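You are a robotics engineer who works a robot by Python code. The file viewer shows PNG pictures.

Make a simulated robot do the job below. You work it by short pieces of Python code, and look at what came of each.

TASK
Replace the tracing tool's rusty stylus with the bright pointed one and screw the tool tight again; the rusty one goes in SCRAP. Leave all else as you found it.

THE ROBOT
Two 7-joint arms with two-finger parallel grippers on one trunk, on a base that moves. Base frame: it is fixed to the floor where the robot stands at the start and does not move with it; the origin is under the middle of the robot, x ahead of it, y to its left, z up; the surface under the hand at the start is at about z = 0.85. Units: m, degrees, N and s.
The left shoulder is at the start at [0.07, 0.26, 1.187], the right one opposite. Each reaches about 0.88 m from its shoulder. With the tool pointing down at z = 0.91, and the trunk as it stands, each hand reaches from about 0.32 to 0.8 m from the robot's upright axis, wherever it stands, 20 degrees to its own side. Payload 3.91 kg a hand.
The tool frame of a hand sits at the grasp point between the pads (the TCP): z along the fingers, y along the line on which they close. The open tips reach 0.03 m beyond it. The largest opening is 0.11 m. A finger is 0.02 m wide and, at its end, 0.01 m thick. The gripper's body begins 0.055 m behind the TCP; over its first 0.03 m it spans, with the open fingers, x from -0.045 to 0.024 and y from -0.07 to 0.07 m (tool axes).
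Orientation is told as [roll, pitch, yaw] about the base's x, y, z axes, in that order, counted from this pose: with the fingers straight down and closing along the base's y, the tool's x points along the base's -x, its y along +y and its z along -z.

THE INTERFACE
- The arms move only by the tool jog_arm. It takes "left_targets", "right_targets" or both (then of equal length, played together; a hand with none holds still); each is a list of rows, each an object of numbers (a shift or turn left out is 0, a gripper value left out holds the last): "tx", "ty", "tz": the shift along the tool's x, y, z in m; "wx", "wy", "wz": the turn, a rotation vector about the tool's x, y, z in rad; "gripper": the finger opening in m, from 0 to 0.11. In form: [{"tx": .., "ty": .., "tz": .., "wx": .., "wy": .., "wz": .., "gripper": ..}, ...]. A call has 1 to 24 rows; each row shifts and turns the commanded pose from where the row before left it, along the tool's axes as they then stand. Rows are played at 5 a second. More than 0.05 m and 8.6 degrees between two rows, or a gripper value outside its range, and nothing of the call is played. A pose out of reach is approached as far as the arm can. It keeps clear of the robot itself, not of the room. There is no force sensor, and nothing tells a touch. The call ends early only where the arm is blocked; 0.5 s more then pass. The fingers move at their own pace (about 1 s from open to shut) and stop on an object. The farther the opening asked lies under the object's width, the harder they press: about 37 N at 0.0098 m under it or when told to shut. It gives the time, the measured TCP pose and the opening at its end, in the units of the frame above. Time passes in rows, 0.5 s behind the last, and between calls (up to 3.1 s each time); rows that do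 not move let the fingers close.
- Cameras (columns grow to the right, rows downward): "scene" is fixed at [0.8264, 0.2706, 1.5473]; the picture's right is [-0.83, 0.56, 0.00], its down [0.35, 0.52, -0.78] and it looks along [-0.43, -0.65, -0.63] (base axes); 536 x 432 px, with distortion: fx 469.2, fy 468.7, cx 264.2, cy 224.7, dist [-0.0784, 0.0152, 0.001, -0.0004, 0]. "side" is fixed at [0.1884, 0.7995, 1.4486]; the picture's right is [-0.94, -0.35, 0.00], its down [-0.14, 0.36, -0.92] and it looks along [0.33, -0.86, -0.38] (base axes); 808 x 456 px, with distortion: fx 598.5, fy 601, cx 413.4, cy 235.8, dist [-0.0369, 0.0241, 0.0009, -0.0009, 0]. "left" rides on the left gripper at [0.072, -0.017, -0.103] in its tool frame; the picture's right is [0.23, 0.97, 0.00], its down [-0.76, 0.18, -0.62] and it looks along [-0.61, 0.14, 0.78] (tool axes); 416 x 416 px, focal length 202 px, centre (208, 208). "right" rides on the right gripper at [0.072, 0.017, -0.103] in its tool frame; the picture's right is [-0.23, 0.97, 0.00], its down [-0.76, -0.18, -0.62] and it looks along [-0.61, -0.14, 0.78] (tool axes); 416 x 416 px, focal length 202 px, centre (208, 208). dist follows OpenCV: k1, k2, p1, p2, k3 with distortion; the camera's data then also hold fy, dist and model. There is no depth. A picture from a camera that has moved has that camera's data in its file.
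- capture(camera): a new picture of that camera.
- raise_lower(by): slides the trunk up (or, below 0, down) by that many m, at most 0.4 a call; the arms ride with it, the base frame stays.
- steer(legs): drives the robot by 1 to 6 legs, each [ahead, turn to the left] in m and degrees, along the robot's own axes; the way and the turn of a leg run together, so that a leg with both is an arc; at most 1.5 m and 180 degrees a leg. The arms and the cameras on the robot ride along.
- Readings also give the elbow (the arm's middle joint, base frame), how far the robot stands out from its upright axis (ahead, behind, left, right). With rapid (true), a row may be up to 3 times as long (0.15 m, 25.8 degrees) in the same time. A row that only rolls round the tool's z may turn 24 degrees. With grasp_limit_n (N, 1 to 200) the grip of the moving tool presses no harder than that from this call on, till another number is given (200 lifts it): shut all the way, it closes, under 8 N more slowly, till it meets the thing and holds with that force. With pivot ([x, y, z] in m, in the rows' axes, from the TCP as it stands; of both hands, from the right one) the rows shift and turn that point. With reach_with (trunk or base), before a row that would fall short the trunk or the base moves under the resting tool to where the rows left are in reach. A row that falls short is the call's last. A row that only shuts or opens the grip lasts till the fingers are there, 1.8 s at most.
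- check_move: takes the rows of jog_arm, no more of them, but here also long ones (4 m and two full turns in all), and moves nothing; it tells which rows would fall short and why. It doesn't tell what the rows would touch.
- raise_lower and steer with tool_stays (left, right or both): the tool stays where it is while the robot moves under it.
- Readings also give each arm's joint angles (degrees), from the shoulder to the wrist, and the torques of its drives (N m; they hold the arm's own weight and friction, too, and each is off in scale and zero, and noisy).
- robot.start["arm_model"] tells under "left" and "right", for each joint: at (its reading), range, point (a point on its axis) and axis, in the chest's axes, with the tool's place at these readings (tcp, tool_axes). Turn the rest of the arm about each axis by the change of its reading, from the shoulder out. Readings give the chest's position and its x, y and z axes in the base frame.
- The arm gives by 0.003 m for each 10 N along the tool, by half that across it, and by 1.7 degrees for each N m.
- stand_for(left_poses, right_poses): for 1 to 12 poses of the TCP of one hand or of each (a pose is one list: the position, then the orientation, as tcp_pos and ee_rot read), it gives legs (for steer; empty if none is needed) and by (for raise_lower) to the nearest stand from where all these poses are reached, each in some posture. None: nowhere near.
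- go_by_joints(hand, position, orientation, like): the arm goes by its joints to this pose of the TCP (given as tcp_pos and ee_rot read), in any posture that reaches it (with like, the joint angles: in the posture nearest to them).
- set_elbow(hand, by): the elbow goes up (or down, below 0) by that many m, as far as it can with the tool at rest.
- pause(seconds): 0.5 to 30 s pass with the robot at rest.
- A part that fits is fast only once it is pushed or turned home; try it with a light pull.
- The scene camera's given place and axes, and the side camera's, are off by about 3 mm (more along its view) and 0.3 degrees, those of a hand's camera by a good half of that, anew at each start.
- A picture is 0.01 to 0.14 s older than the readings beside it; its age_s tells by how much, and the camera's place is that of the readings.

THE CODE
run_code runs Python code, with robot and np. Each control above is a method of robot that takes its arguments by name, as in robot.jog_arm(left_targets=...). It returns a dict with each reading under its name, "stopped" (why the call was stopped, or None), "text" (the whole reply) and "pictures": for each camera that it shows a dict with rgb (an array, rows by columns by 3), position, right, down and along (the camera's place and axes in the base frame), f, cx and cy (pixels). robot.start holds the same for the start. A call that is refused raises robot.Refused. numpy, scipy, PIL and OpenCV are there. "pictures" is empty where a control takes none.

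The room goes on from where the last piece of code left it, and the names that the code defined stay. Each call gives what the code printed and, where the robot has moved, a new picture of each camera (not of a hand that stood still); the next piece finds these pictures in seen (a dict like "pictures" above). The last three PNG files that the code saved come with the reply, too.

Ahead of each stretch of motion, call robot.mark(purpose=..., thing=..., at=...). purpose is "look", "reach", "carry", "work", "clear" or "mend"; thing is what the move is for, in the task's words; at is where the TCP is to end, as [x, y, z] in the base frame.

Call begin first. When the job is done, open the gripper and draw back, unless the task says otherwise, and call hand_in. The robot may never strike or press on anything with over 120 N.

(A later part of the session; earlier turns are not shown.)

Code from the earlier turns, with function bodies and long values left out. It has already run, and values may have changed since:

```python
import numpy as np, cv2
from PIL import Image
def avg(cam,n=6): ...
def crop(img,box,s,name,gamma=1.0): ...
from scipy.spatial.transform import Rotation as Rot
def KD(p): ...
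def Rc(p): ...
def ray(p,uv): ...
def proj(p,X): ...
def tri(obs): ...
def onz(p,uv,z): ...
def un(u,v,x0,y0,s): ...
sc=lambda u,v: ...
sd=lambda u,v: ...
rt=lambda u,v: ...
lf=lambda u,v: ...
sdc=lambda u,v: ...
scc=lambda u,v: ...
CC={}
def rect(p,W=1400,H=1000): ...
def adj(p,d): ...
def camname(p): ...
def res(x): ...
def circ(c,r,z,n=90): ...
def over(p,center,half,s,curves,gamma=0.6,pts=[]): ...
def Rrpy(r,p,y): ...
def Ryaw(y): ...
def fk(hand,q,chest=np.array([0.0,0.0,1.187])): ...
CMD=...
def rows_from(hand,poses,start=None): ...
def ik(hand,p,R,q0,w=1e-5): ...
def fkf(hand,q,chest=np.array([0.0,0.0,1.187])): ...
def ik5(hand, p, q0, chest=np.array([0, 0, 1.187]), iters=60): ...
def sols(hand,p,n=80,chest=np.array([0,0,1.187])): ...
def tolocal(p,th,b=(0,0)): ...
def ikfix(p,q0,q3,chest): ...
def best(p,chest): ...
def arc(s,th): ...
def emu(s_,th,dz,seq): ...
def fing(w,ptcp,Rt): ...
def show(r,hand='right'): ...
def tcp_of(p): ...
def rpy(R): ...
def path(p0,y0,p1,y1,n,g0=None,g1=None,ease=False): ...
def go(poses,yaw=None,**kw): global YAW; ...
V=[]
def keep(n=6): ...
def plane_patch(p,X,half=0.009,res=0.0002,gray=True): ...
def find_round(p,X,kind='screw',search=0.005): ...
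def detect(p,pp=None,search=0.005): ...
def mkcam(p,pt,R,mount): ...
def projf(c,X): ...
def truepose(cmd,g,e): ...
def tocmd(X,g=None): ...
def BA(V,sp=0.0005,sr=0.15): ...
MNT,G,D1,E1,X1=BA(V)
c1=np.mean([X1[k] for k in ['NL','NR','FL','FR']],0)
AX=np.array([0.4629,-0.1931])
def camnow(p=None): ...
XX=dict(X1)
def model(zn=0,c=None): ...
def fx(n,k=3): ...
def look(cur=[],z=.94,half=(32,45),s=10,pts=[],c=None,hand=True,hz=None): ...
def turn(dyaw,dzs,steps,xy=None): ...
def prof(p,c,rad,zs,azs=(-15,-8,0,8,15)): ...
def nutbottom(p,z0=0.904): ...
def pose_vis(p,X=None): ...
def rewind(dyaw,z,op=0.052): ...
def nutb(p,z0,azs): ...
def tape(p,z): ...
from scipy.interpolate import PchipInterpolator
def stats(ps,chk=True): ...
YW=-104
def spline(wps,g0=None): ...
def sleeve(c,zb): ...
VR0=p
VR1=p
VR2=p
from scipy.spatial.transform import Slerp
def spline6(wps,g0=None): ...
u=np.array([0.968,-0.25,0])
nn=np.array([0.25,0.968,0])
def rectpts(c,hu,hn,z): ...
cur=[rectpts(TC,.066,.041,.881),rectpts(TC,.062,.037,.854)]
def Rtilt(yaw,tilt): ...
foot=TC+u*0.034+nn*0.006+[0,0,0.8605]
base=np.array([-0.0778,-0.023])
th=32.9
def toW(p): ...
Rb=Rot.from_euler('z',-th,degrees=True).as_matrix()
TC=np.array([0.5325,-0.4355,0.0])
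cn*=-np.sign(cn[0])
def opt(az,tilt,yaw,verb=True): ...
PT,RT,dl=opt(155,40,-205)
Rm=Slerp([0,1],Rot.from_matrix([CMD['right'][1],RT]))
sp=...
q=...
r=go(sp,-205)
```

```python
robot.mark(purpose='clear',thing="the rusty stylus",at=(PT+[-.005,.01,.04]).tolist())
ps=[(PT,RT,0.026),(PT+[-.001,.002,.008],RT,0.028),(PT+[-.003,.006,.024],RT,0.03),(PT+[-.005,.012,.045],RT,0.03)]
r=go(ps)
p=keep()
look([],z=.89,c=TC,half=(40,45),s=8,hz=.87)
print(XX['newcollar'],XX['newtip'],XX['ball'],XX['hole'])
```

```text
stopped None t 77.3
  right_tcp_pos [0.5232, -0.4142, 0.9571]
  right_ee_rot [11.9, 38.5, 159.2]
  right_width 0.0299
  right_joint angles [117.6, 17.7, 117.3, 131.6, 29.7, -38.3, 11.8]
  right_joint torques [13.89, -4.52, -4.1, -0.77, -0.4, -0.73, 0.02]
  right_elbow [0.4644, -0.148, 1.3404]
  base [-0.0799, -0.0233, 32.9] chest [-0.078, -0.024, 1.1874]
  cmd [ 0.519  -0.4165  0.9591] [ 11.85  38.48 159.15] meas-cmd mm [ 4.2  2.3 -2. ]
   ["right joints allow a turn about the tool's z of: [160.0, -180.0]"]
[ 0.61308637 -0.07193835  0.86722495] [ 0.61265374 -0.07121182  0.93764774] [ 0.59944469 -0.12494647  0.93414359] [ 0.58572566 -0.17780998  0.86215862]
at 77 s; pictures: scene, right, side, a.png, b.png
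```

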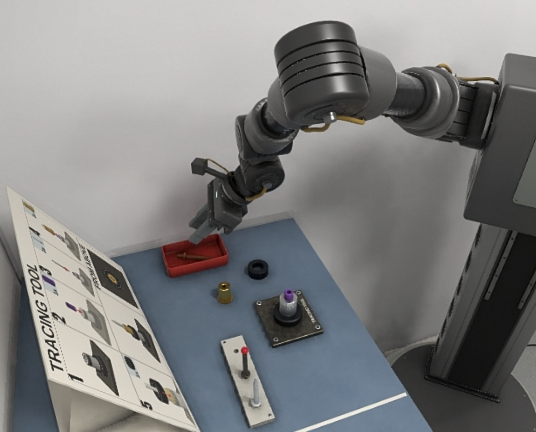

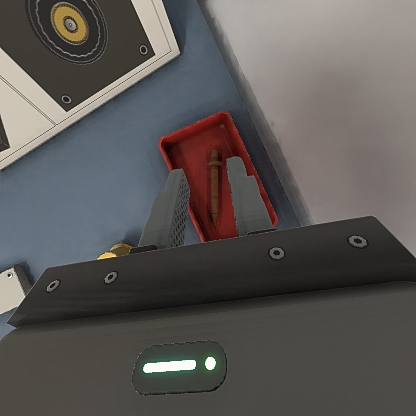

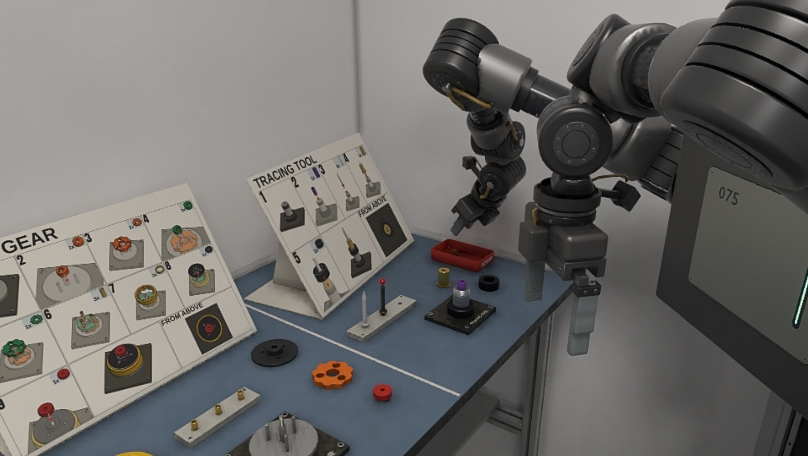

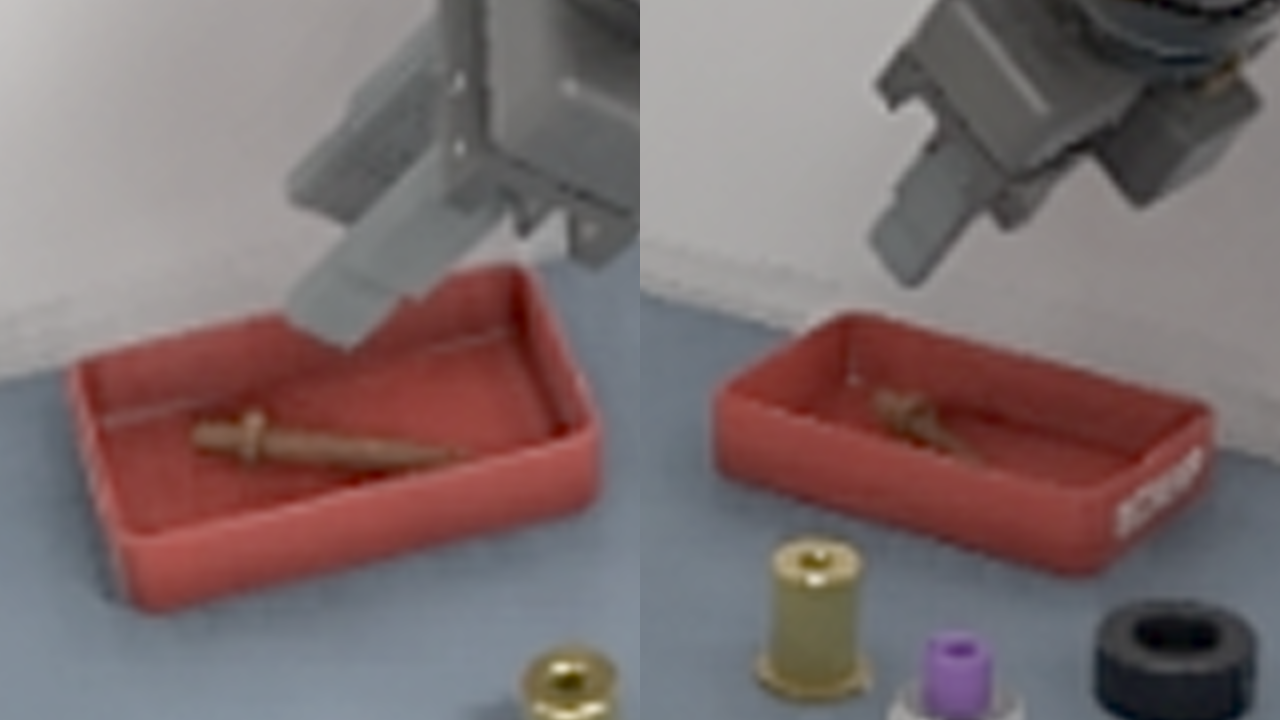

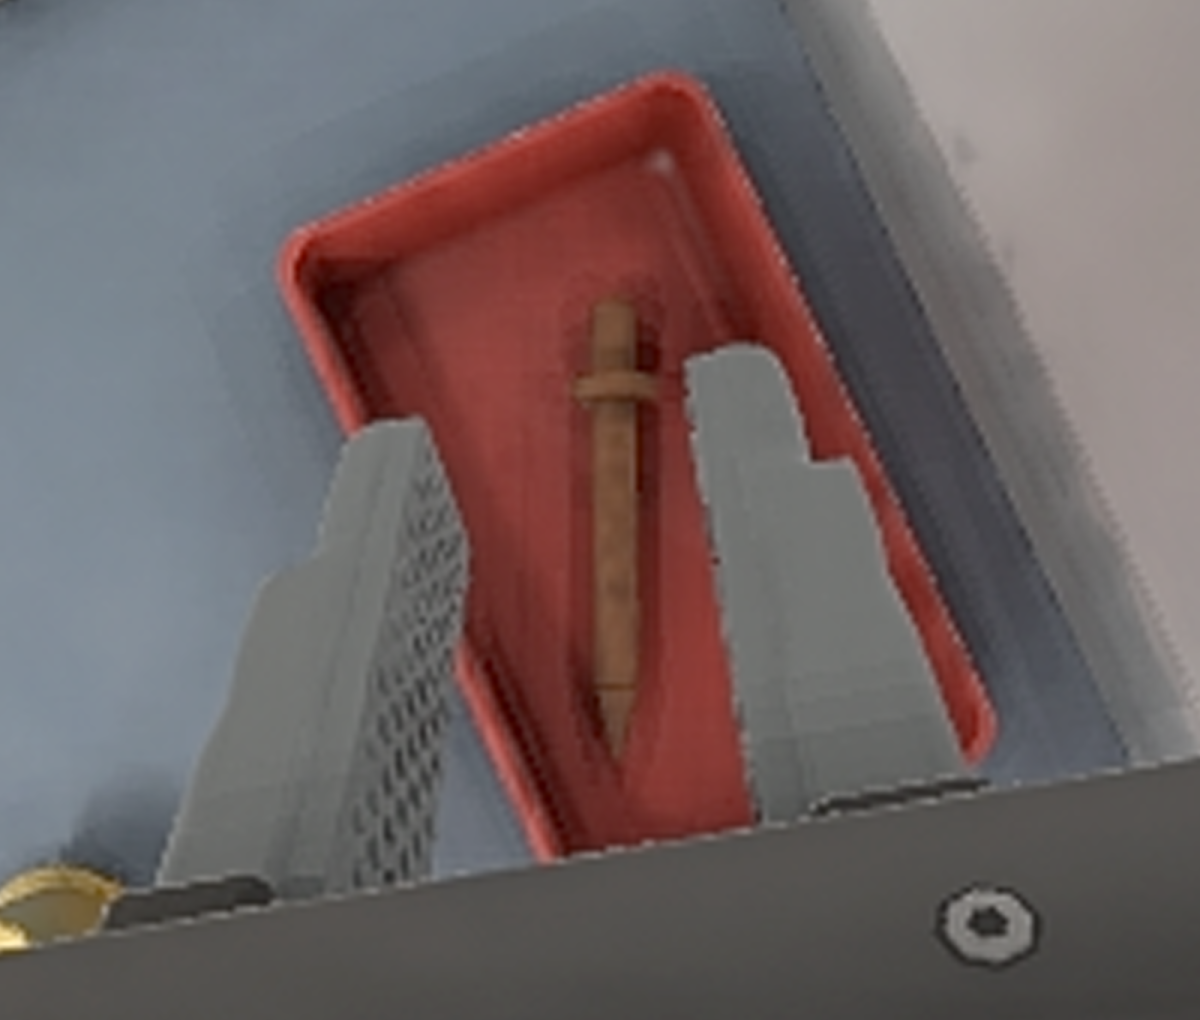

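```python
NS=tocmd(np.r_[(XX['newcollar'][:2]+XX['newtip'][:2])/2,0.92])[:2];print(NS)
robot.mark(purpose='reach',thing="the bright pointed stylus",at=[*NS,0.925])
Rm=Slerp([0,1],Rot.from_matrix([CMD['right'][1],Ryaw(YW)]))
sp=spline6([(4,(0.535,-0.355,1.005),Rm(4/14).as_matrix(),0.03),(7,np.r_[NS+[-.012,-.05],1.012],Rm(11/14).as_matrix(),0.03),(3,np.r_[NS,0.99],Ryaw(YW),0.03),(3,np.r_[NS,0.96],Ryaw(YW),0.03)])
stats(sp)
print([tuple((pp+RR[:,2]*.03).round(3).tolist()) for pp,RR,_ in sp])
r=go(sp,YW)
p=keep();pose_vis(p);VN0=p
look([],z=.91,c=NS,pts=[XX[k] for k in ['newtip','newcollar','ball','hole','rackh1','rackh2']])
```

```text
[ 0.61256468 -0.07186028]
n 17 max step 0.041 max turn 7.6
every row is in reach
[(0.535, -0.421, 0.942), (0.539, -0.405, 0.957), (0.544, -0.384, 0.972), (0.549, -0.361, 0.979), (0.555, -0.335, 0.98), (0.563, -0.3, 0.981), (0.573, -0.262, 0.982), (0.583, -0.221, 0.982), (0.593, -0.182, 0.983), (0.6, -0.148, 0.983), (0.606, -0.122, 0.982), (0.609, -0.099, 0.978), (0.612, -0.08, 0.97), (0.613, -0.072, 0.96), (0.613, -0.072, 0.948), (0.613, -0.072, 0.936), (0.613, -0.072, 0.93)]
stopped None t 81.1
  right_tcp_pos [0.6132, -0.0709, 0.9598]
  right_ee_rot [0.1, 0.1, -103.7]
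  right_width 0.0299
  right_joint angles [116.1, -6.3, 130.0, 92.4, 52.2, 24.4, -38.4]
  right_joint torques [22.89, -0.64, -4.49, -2.63, 0.19, -0.23, -0.03]
  right_elbow [0.4047, -0.0, 1.3336]
  base [-0.0799, -0.0233, 32.9] chest [-0.0782, -0.024, 1.1871]
  cmd [ 0.6126 -0.0719  0.96  ] [   0.    0. -104.] meas-cmd mm [ 0.6  1.  -0.2]
   ["right joints allow a turn about the tool's z of: [220.0, -140.0]"]
NL 0.82 [-0.5 -2. ]; NR 0.04 [-0.8 -3. ]; FL 0.11 [-0.8  3. ]; FR -0.01 [-3.  -0.8]; hole 0.53 [-3.  -2.4]; rackh1 0.34 [-0.2  2.2]; rackh2 0.92 [ 0.9 -1.1]; 
 visual pose err [-1.23  0.8  -1.47] [ 0.02 -0.02 -0.02] cost 0.6
at 81 s; pictures: scene, right, side, a.png, b.png
```

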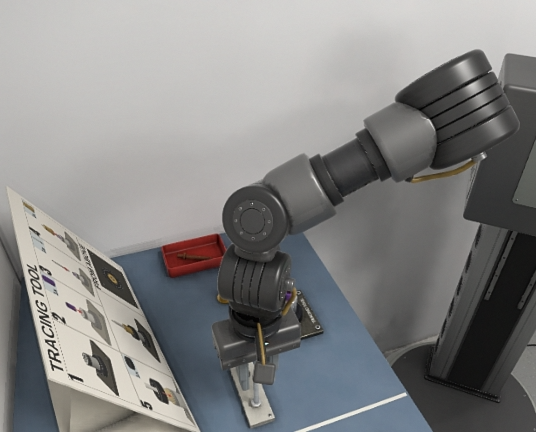

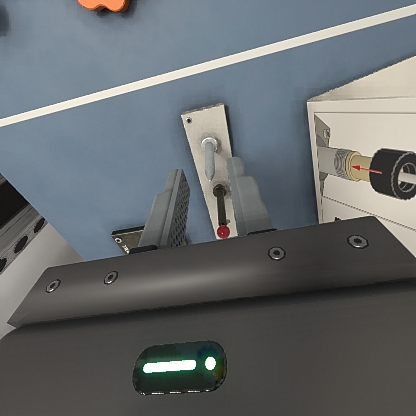

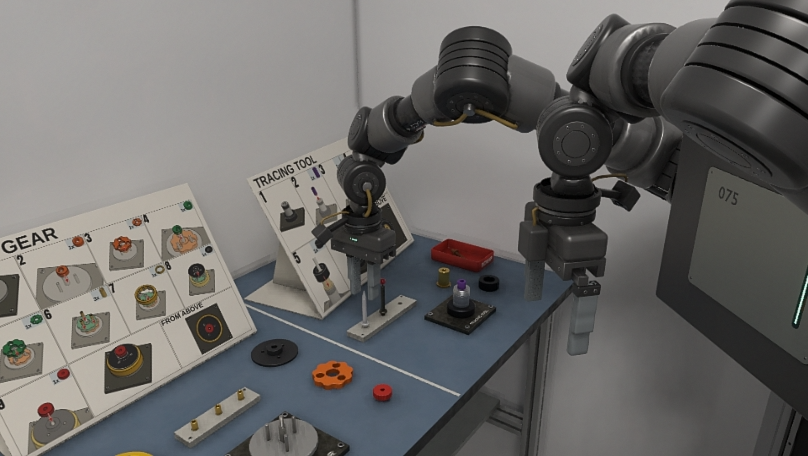

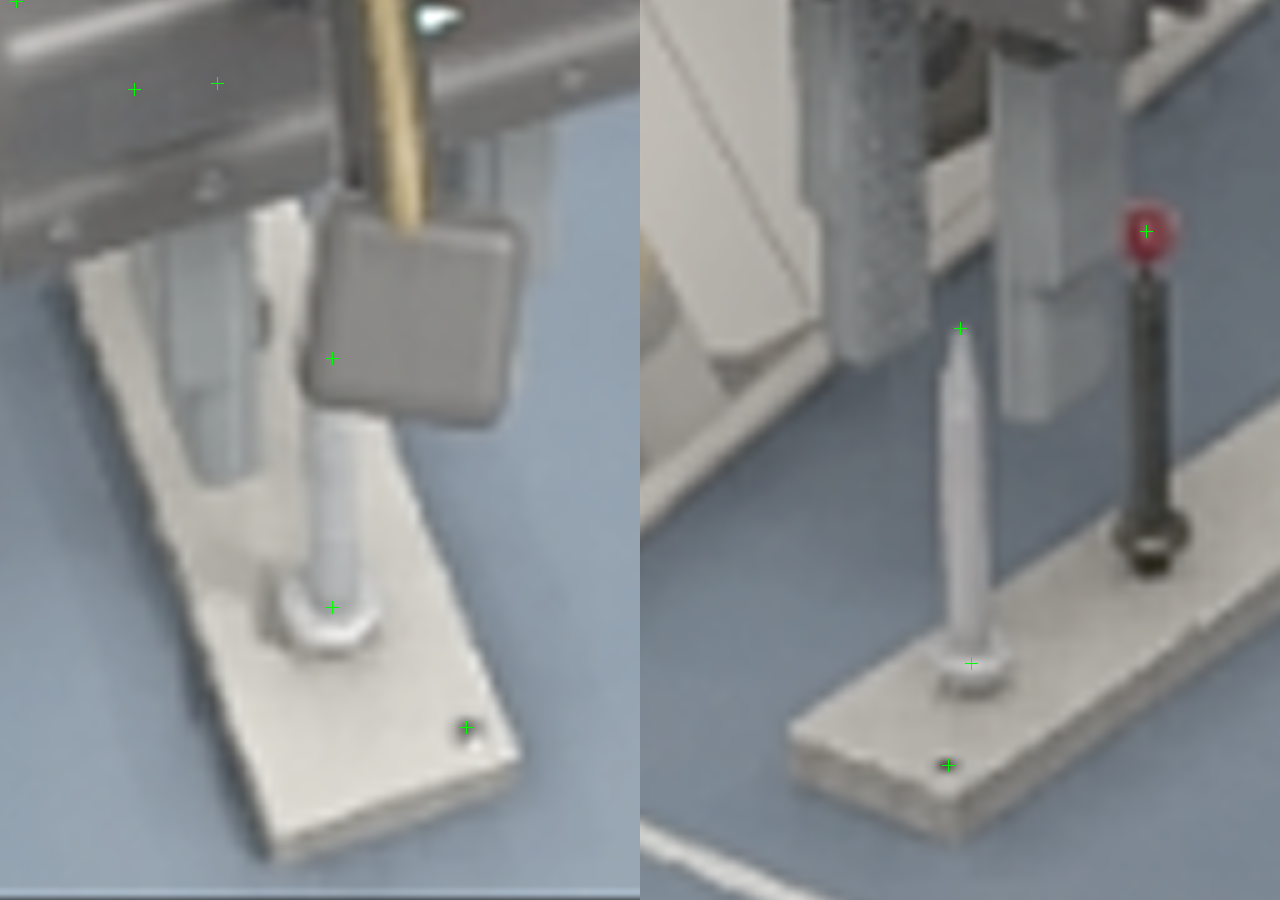

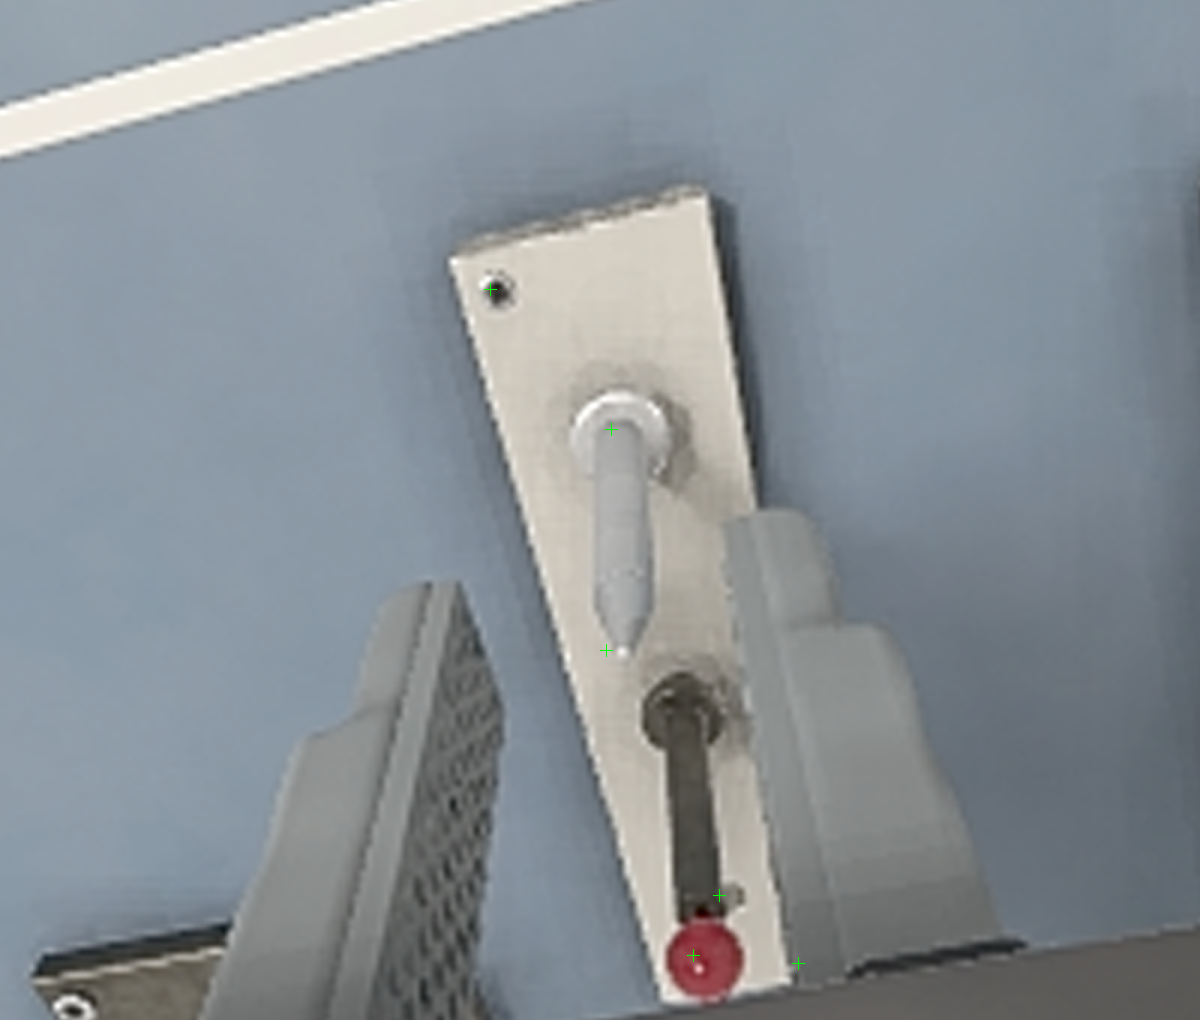

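```python
o=over(camnow(VN0),[NS[0],NS[1],.90],(100,85),6,[])[1]
cN=camnow(VN0);cV=VN0['cam']
for nm,cam in [('nom',cN),('vis',cV)]:
    print(nm,onz(cam,un(621,437,*o),.868).round(4),onz(cam,un(623,657,*o),.937).round(4),onz(cam,un(705,959,*o),.9341).round(4))
fs=fx('side',6);fc=fx('scene',6)
os_=over(fs,[NS[0],NS[1],.91],(32,45),10,[])[1];oc=over(fc,[NS[0],NS[1],.91],(32,45),10,[])[1]
print(tri([(cV,un(623,657,*o)),(fs,un(961-640,330,*os_))]),tri([(cV,un(621,437,*o)),(fs,un(972-640,660,*os_)),(fc,un(331,607,*oc))]))
print('tcp true',truepose(VN0['cmd'],G,VN0['e'])[0])
def stylus(c,zc,d=np.array([0,0,1.])):
    # c: collar top centre
    return [circ(c,.008,zc,30),circ(c,.008,zc-.003,30),circ(c,.004,zc+.057,16),circ(c,.004,zc,16),np.array([[c[0],c[1],zc+.069]])]
ims=[over(cV,[NS[0],NS[1],.90],(25,32),14,stylus([.6133,-.0717],.8683),gamma=1.3)[0],over(VR0['cam'],[c1[0],c1[1],.965],(25,42),11,stylus(c1,.9295),gamma=1)[0]]
h=min(i.shape[0] for i in ims);Image.fromarray(np.hstack([i[:h] for i in ims])).save('a.png')
```

```text
nom [ 0.6141 -0.0735  0.868 ] [ 0.6139 -0.0734  0.937 ] [ 0.6007 -0.1266  0.9341]
vis [ 0.6131 -0.0722  0.868 ] [ 0.613  -0.0718  0.937 ] [ 0.6    -0.1243  0.9341]
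(array([ 0.61294342, -0.07191836,  0.93680955]), [[-0.0, 0.1], [-0.0, 0.0]]) (array([ 0.61315807, -0.07217327,  0.8675813 ]), [[0.0, -0.2], [-0.1, 0.1], [0.0, -0.2]])
tcp true [ 0.61162371 -0.07074863  0.95889883]
at 81 s; pictures: a.png
```

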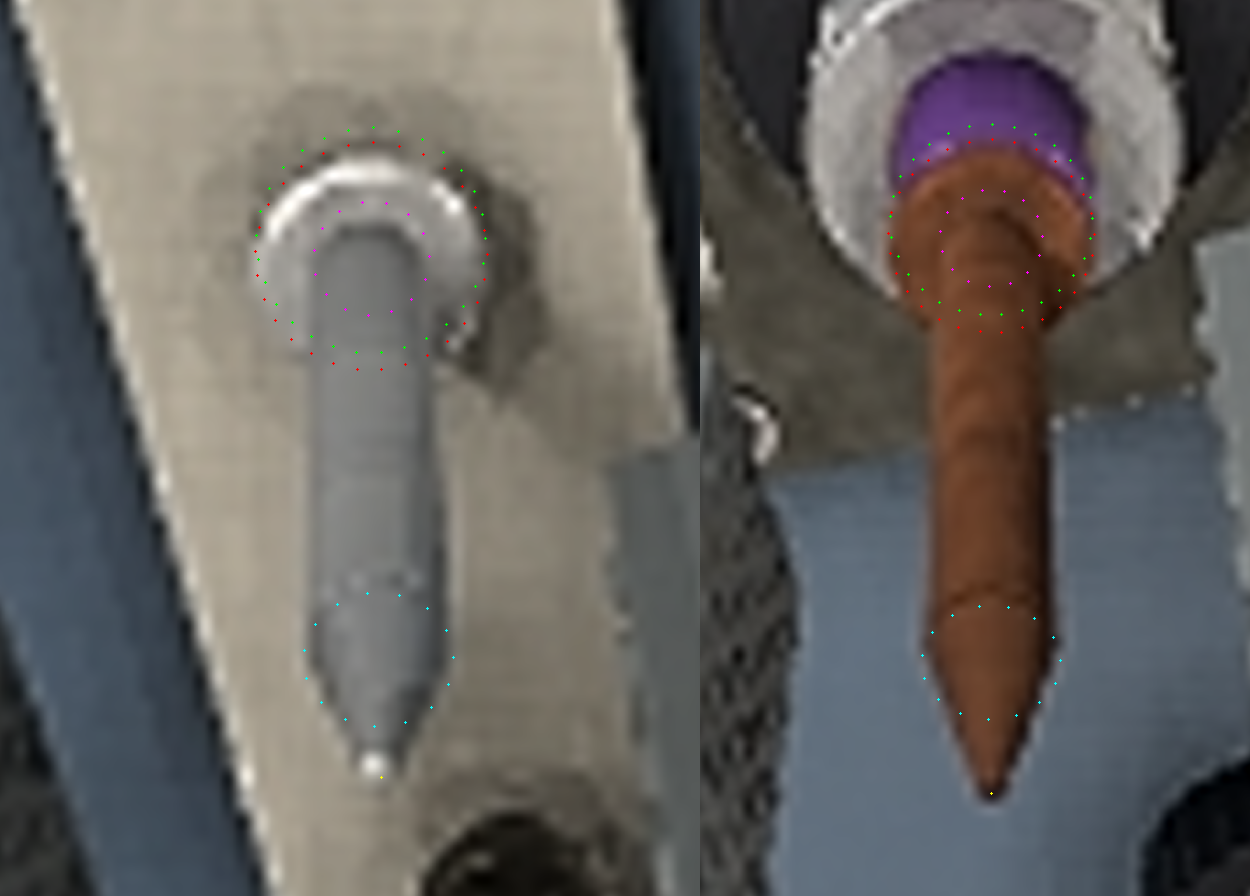

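```python
N2=NS+[.0011,-.0009]
ps=[(np.r_[N2,z],Ryaw(YW),g) for z,g in [(.952,.028),(.94,.024),(.93,.02),(.9246,.017),(.9246,.016)]]+[(np.r_[N2,.9246],Ryaw(YW),0.0)]
r=go(ps)
p=keep();pose_vis(p);VN1=p
robot.mark(purpose='carry',thing="the bright pointed stylus",at=[*AX,0.985])
ps=[(np.r_[N2+[0,-.0003],z],Ryaw(YW),None) for z in [.927,.932,.939,.948,.958]]
r=go(ps)
p=keep();pose_vis(p);VN2=p
look([],z=.91,c=NS,hand=False)
ims=[]
for v in [VR2,VN1,VN2]:
    ims.append(cv2.resize(v['rgb'][135:225,180:236],None,fx=9,fy=9,interpolation=cv2.INTER_CUBIC))
Image.fromarray(np.hstack(ims)).save('b.png')
```

```text
stopped None t 83.2
  right_tcp_pos [0.616, -0.0745, 0.9228]
  right_ee_rot [-0.1, -0.1, -103.8]
  right_width 0.007
  right_joint angles [111.3, -5.9, 129.1, 90.8, 53.0, 20.7, -37.6]
  right_joint torques [22.74, -0.54, -4.45, -2.33, 0.16, -0.26, -0.04]
  right_elbow [0.4167, 0.0055, 1.3076]
  base [-0.0799, -0.0233, 32.9] chest [-0.0778, -0.0239, 1.1867]
  cmd [ 0.6137 -0.0728  0.9246] [   0.    0. -104.] meas-cmd mm [ 2.3 -1.7 -1.8]
   ["right joints allow a turn about the tool's z of: [220.0, -140.0]"]
NL 0.34 [0.7 0.3]; NR 0.02 [-3.  3.]; FL 0.3 [ 2.1 -0.9]; FR 0.02 [-1.2 -3. ]; hole 0.12 [3. 3.]; rackh1 0.49 [-3. -3.]; rackh2 0.85 [0.4 0.8]; 
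 visual pose err [-0.33 -0.7   0.24] [-0.  0.  0.] cost 0.1
stopped None t 84.7
  right_tcp_pos [0.6167, -0.0742, 0.9551]
  right_ee_rot [-0.1, -0.1, -103.8]
  right_width 0.007
  right_joint angles [114.5, -6.3, 127.7, 91.0, 54.9, 23.8, -37.2]
  right_joint torques [22.21, -0.55, -4.43, -3.4, 0.14, -0.09, -0.02]
  right_elbow [0.4064, 0.0019, 1.326]
  base [-0.0799, -0.0233, 32.9] chest [-0.0778, -0.024, 1.1867]
  cmd [ 0.6137 -0.0731  0.958 ] [   0.    0. -104.] meas-cmd mm [ 3.  -1.1 -2.9]
   ["right joints allow a turn about the tool's z of: [220.0, -140.0]"]
NL 0.39 [-3.  -1.6]; NR 0.03 [-1.2 -2.3]; FL 0.31 [-3.  3.]; FR 0.0 [ 1.4 -0.7]; hole 0.19 [2.7 1. ]; rackh1 0.48 [-3. -3.]; rackh2 0.85 [-2.1  0.1]; 
 visual pose err [ 1.96 -0.21 -0.36] [-0.   -0.02 -0.  ] cost 0.5
at 85 s; pictures: scene, right, side, a.png, b.png
```

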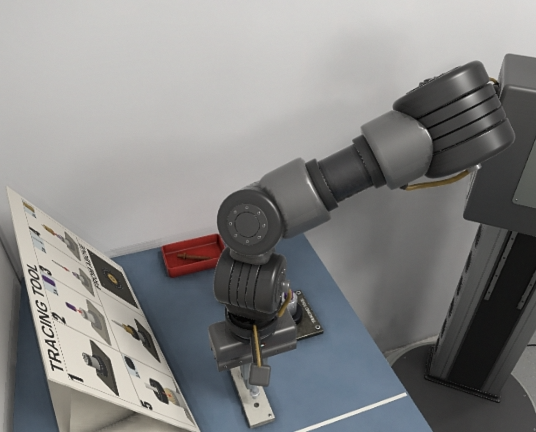

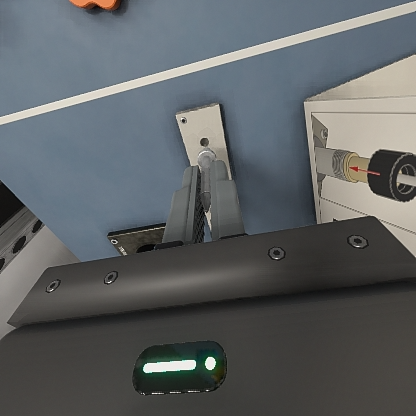

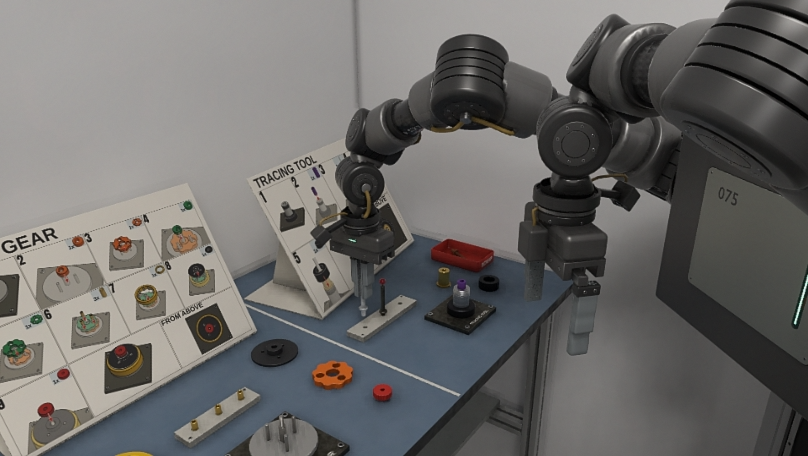

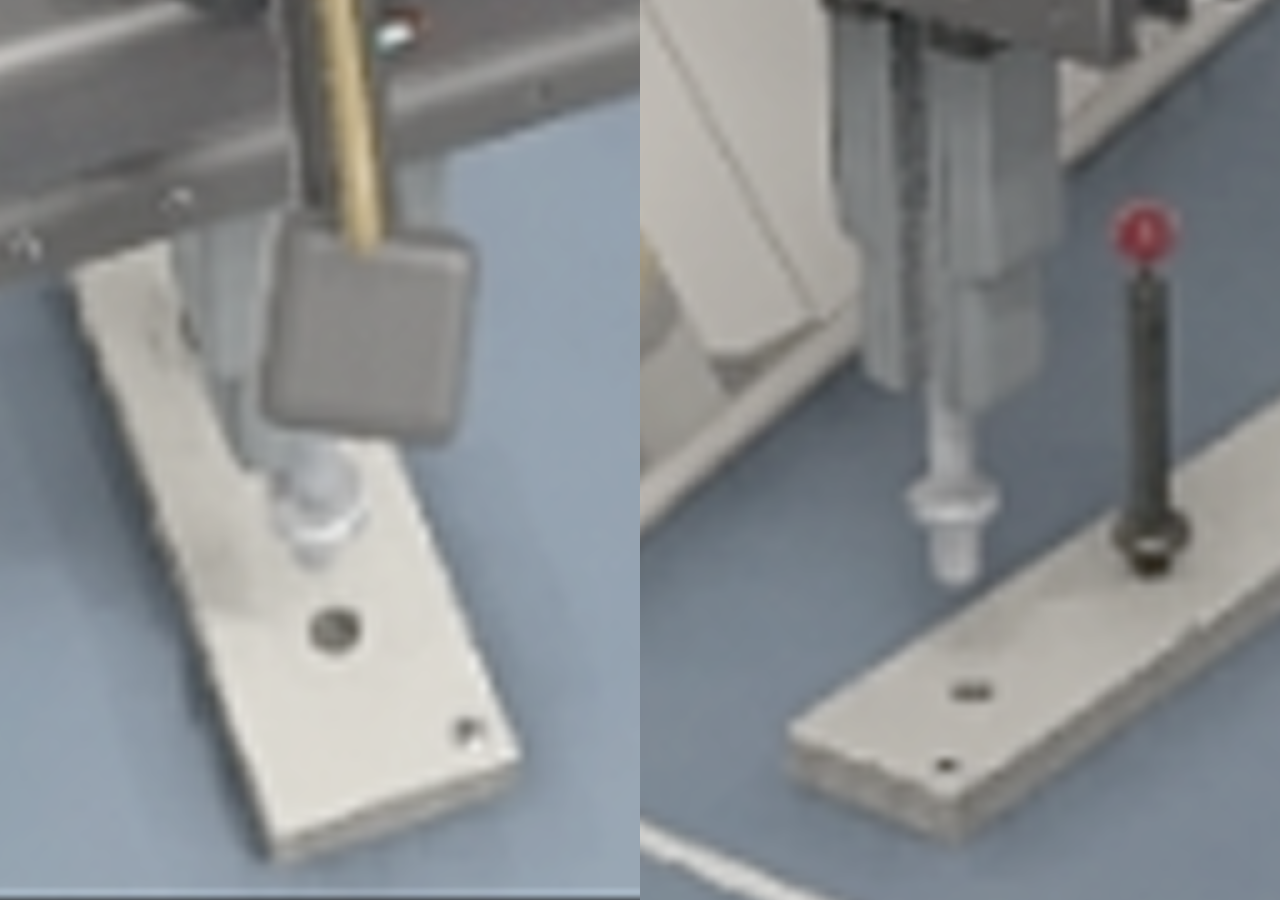

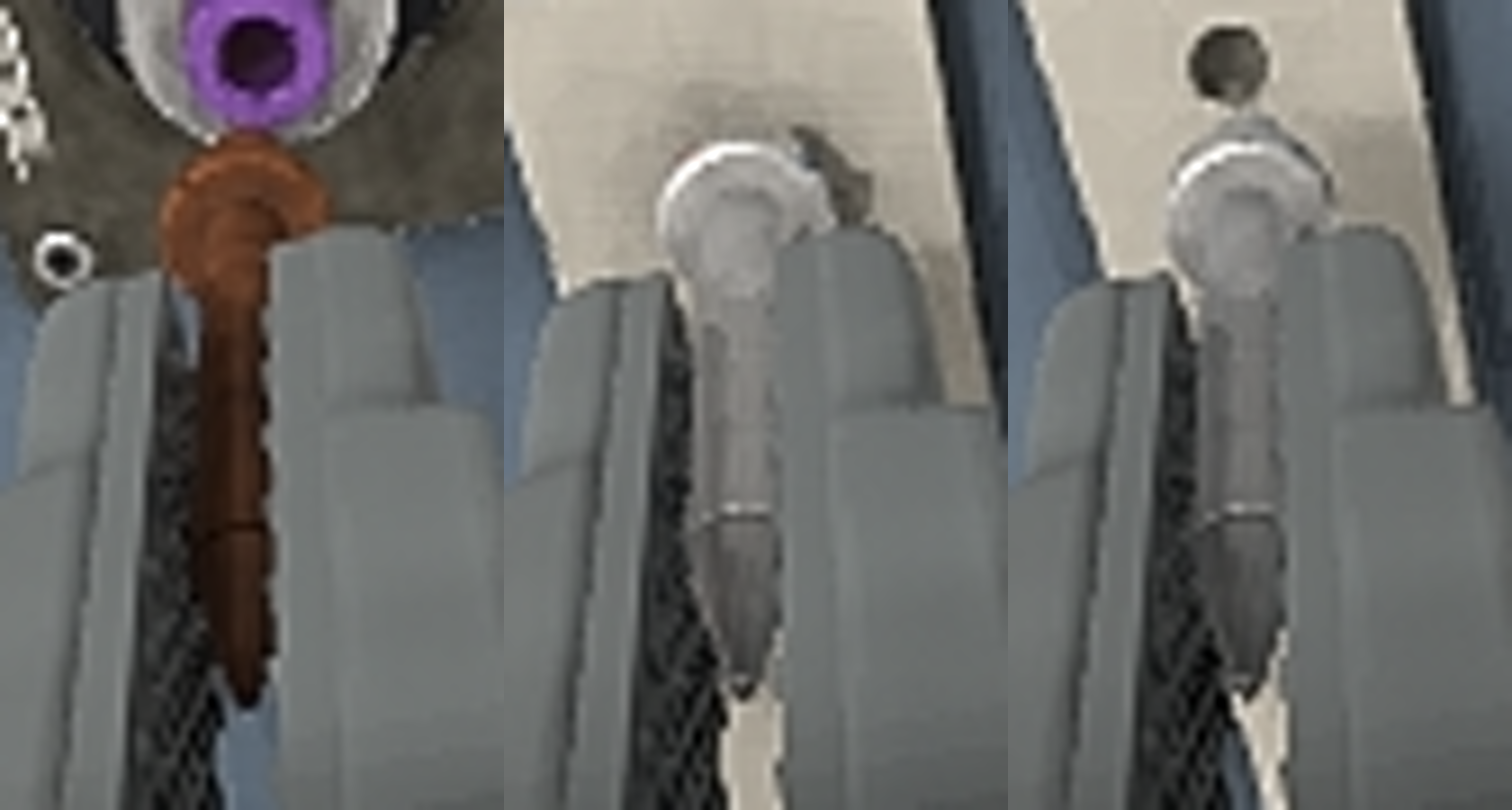

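```python
sp=spline([(3,np.r_[N2+[-.02,-.008],1.012],YW,None),(5,np.r_[AX+[.012,.01],1.025],YW,None),(2,np.r_[AX+[0,-.0003],1.014],YW,None),(4,np.r_[AX+[0,-.0003],1.003],YW,None)])
stats(sp)
r=go(sp,YW)
p=keep(10);pose_vis(p)
def zoom(z=.935,half=(16,22),s=20,cur=[],pts=[],hh=(24,30),hs=15):
    ims=[over(fx(n,8),[c1[0],c1[1],z],half,s,cur,pts=pts,gamma=.8)[0] for n in ['scene','side']]
    Image.fromarray(np.hstack(ims)).save('a.png')
    Image.fromarray(over(V[-1]['cam'],[c1[0],c1[1],z],hh,hs,cur,pts=pts,gamma=.9)[0]).save('b.png')
zoom()
```

```text
n 14 max step 0.0412 max turn 0.0
every row is in reach
stopped None t 87.9
  right_tcp_pos [0.4658, -0.1942, 1.0019]
  right_ee_rot [0.0, -0.1, -103.8]
  right_width 0.007
  right_joint angles [123.3, -8.6, 112.4, 131.8, 56.0, 14.0, -74.2]
  right_joint torques [16.23, -1.21, -3.84, -1.53, 0.22, -0.22, -0.04]
  right_elbow [0.3788, -0.0065, 1.388]
  base [-0.0799, -0.0233, 32.9] chest [-0.0775, -0.023, 1.1884]
  cmd [ 0.4629 -0.1934  1.003 ] [   0.    0. -104.] meas-cmd mm [ 2.9 -0.8 -1.1]
   ["right joints allow a turn about the tool's z of: [240.0, -90.0]"]
NL 0.81 [-1.   0.2]; NR 0.72 [-1.8  0.3]; FL 0.78 [-0.9  0.1]; FR 0.85 [-1.2 -0.4]; hole 0.8 [-0.4  0.5]; rackh1 0.88 [-0.5  0.2]; 
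 visual pose err [ 0.92 -0.46 -1.17] [ 0.02 -0.   -0.02] cost 6.5
at 88 s; pictures: scene, right, side, a.png, b.png
```

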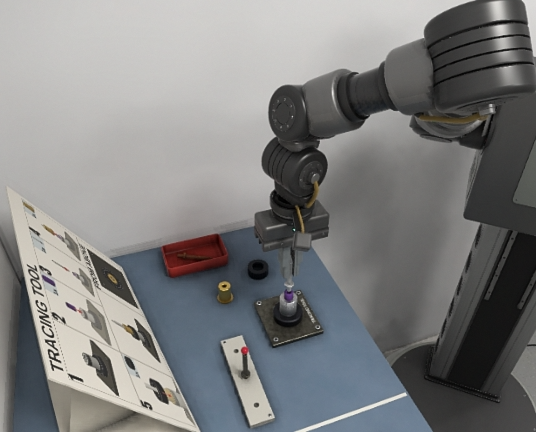

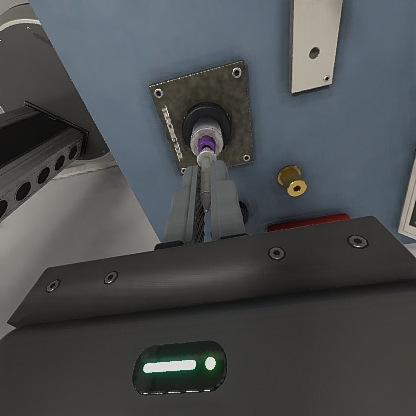

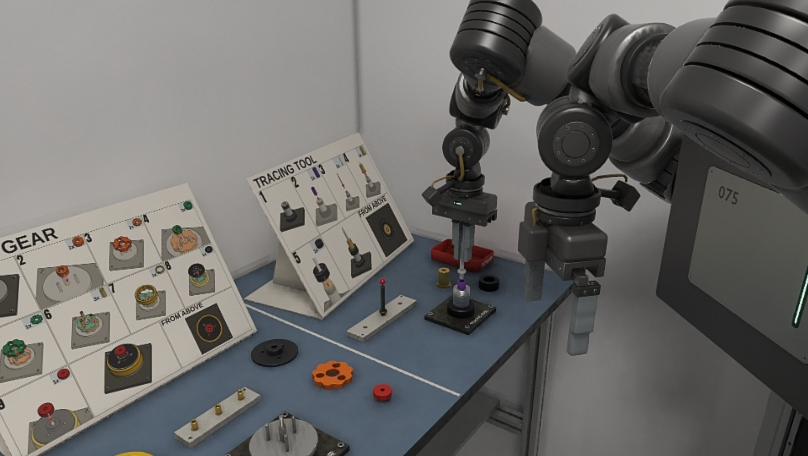

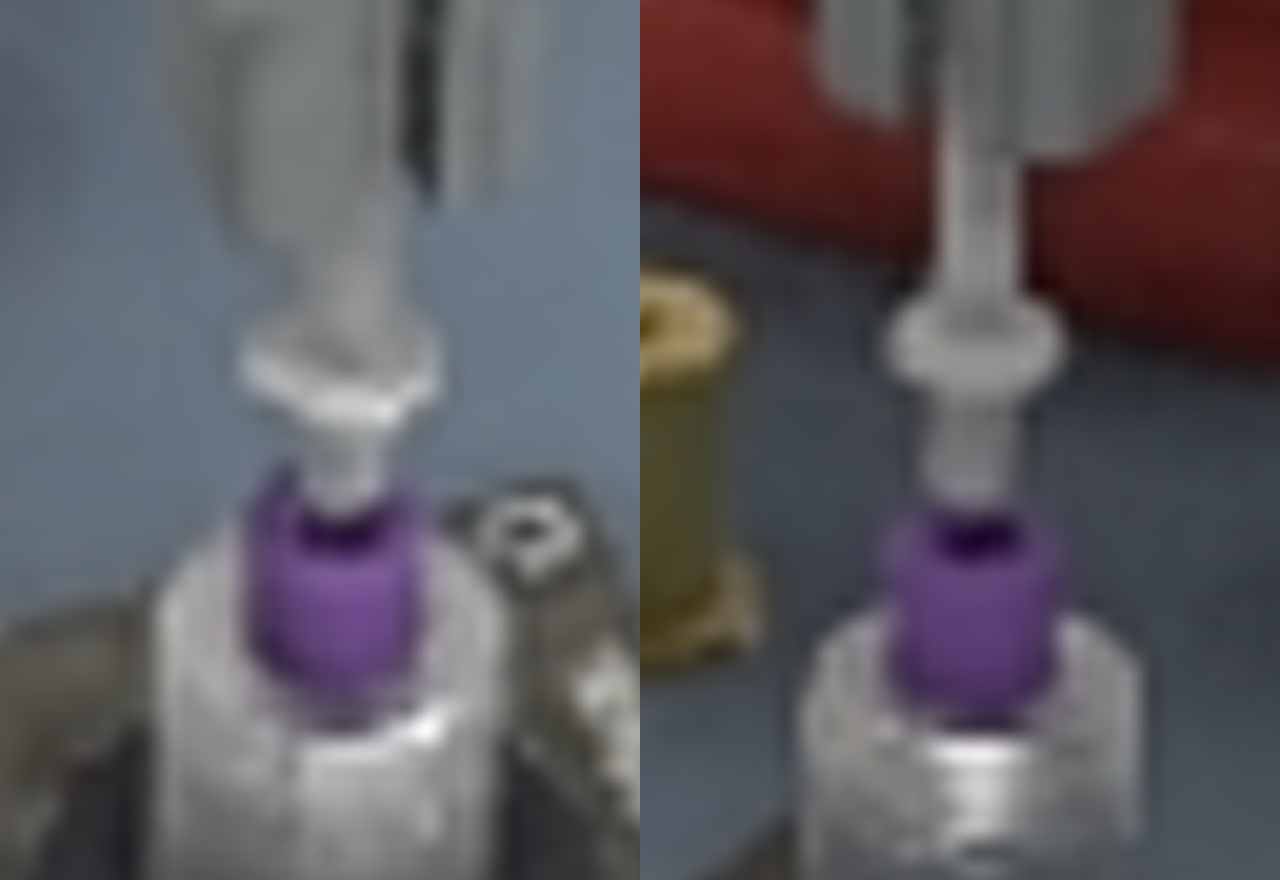

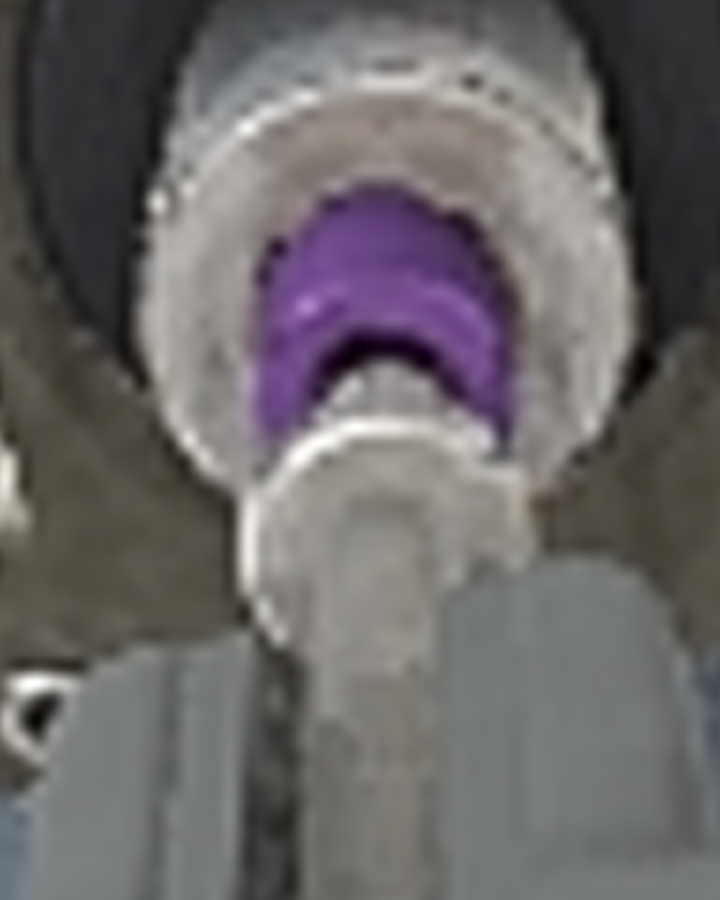

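```python
robot.mark(purpose='carry',thing="the bright pointed stylus",at=[*AX,0.985])
B=CMD['right'][0][:2]+[-.0002,-.0008]
ps=[(np.r_[B,z],Ryaw(YW),None) for z in [1.0015,1.0,.9985,.997,.9955,.994]]
r=go(ps)
p=keep(8);pose_vis(p)
zoom()
```

```text
stopped None t 89.4
  right_tcp_pos [0.4644, -0.1942, 0.993]
  right_ee_rot [0.0, -0.1, -103.8]
  right_width 0.007
  right_joint angles [122.1, -8.1, 113.0, 131.8, 56.0, 12.6, -74.2]
  right_joint torques [16.64, -0.59, -4.18, -1.68, 0.29, -0.17, -0.07]
  right_elbow [0.3844, -0.0025, 1.3778]
  base [-0.0799, -0.0233, 32.9] chest [-0.0774, -0.0231, 1.1884]
  cmd [ 0.4627 -0.1942  0.994 ] [   0.    0. -104.] meas-cmd mm [ 1.7 -0.  -1. ]
   ["right joints allow a turn about the tool's z of: [240.0, -90.0]"]
NL 0.79 [-1.4  0. ]; NR 0.76 [-2.3  0.1]; FL 0.78 [-1.4  0.1]; FR 0.89 [-1.7 -0.4]; hole 0.83 [-1.1  0.4]; rackh1 0.86 [-0.9  0.2]; 
 visual pose err [ 1.38 -0.39 -1.01] [ 0.04 -0.01 -0.05] cost 6.1
at 89 s; pictures: scene, right, side, a.png, b.png
```

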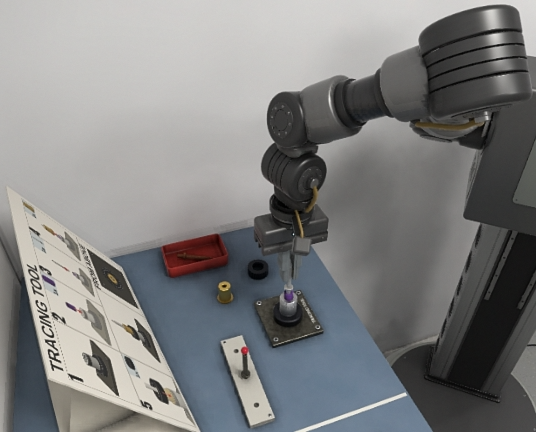

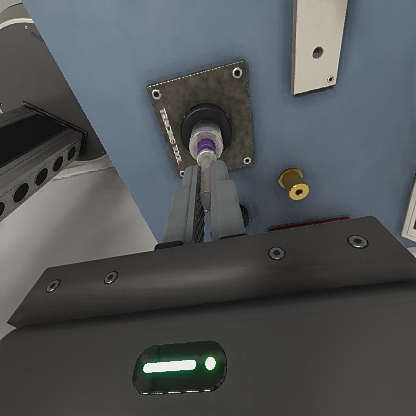

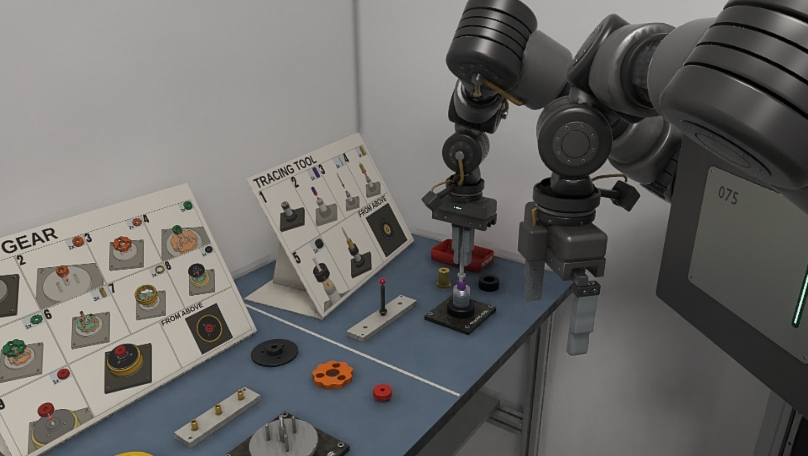

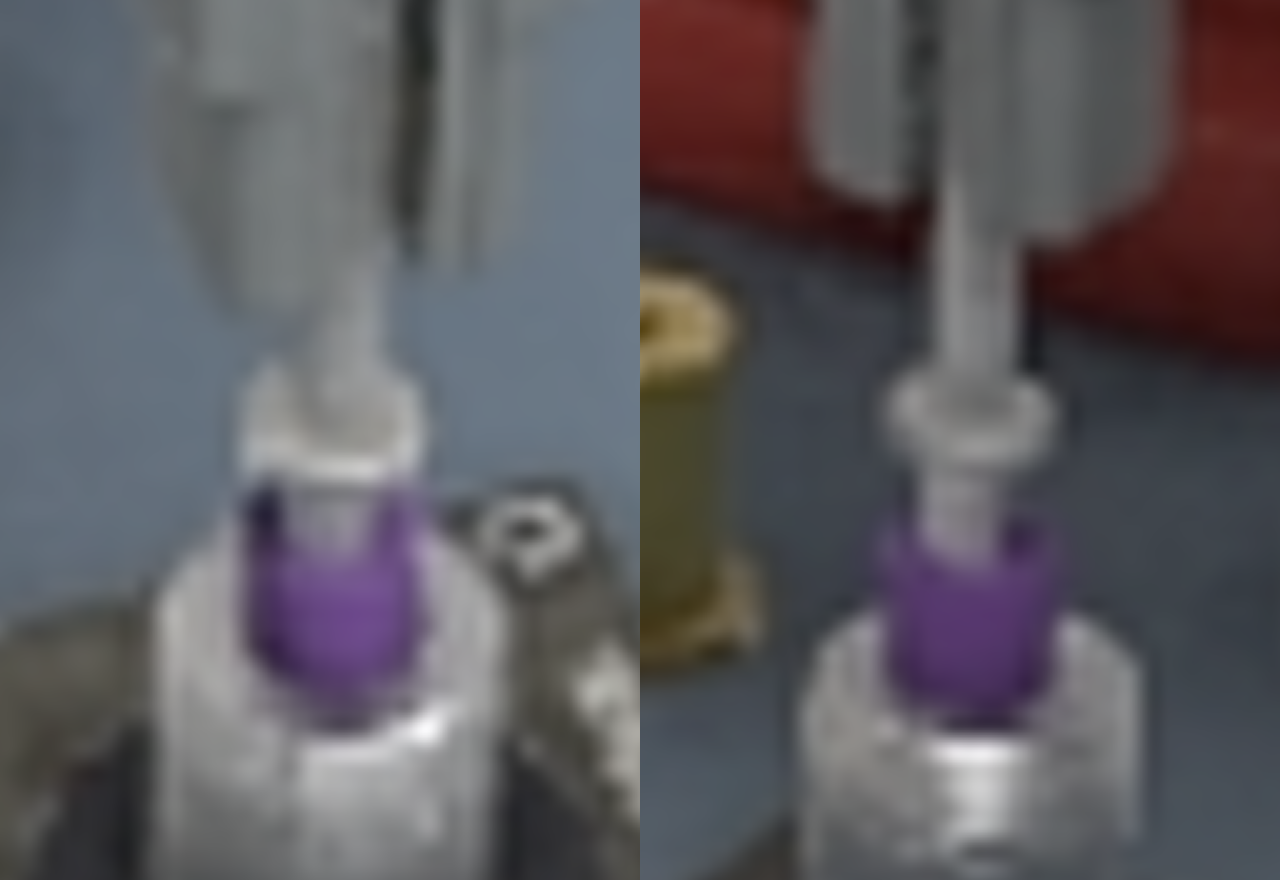

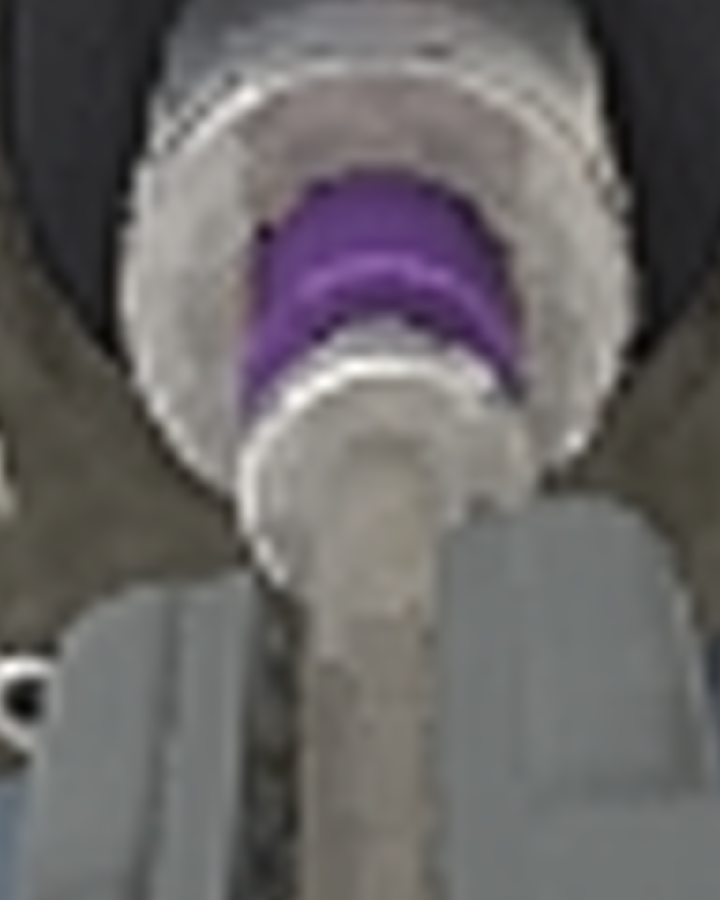

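```python
robot.mark(purpose='work',thing="the bright pointed stylus",at=[*AX,0.985])
B2=B+[-.0004,.0002]
ps=[(np.r_[B2,z],Ryaw(YW),None) for z in [.9915,.989,.9865,.9845,.983]]
r=go(ps)
p=keep(8);pose_vis(p)
print('true tcp',truepose(p['cmd'],G,p['e'])[0],'rusty was',truepose(VR1['cmd'],G,VR1['e'])[0])
zoom()
ims=[cv2.resize(v['rgb'][110:225,176:240],None,fx=8,fy=8,interpolation=cv2.INTER_CUBIC) for v in [VR1,p]]
Image.fromarray(np.hstack(ims)).save('b.png')
```

```text
stopped None t 90.8
  right_tcp_pos [0.4639, -0.1958, 0.9832]
  right_ee_rot [0.1, 0.1, -103.9]
  right_width 0.007
  right_joint angles [120.7, -7.6, 113.6, 132.2, 56.1, 10.6, -74.6]
  right_joint torques [15.73, -0.56, -3.72, -1.45, 0.19, -0.09, -0.07]
  right_elbow [0.39, -0.0034, 1.3705]
  base [-0.0799, -0.0233, 32.9] chest [-0.0776, -0.023, 1.1885]
  cmd [ 0.4623 -0.194   0.983 ] [   0.    0. -104.] meas-cmd mm [ 1.6 -1.8  0.2]
   ["right joints allow a turn about the tool's z of: [240.0, -90.0]"]
NL 0.8 [0.1 0.7]; NR 0.58 [-0.8  1.1]; FL 0.79 [0.1 0.8]; FR 0.89 [-0.4  0.7]; hole 0.84 [0.  1.3]; rackh1 0.87 [-0.   1.1]; 
 visual pose err [-0.1  -0.83  0.01] [ 0.01 -0.02 -0.09] cost 5.0
true tcp [ 0.46255702 -0.19458325  0.98343016] rusty was [ 0.46371252 -0.19369592  0.98473295]
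at 91 s; pictures: scene, right, side, a.png, b.png
```

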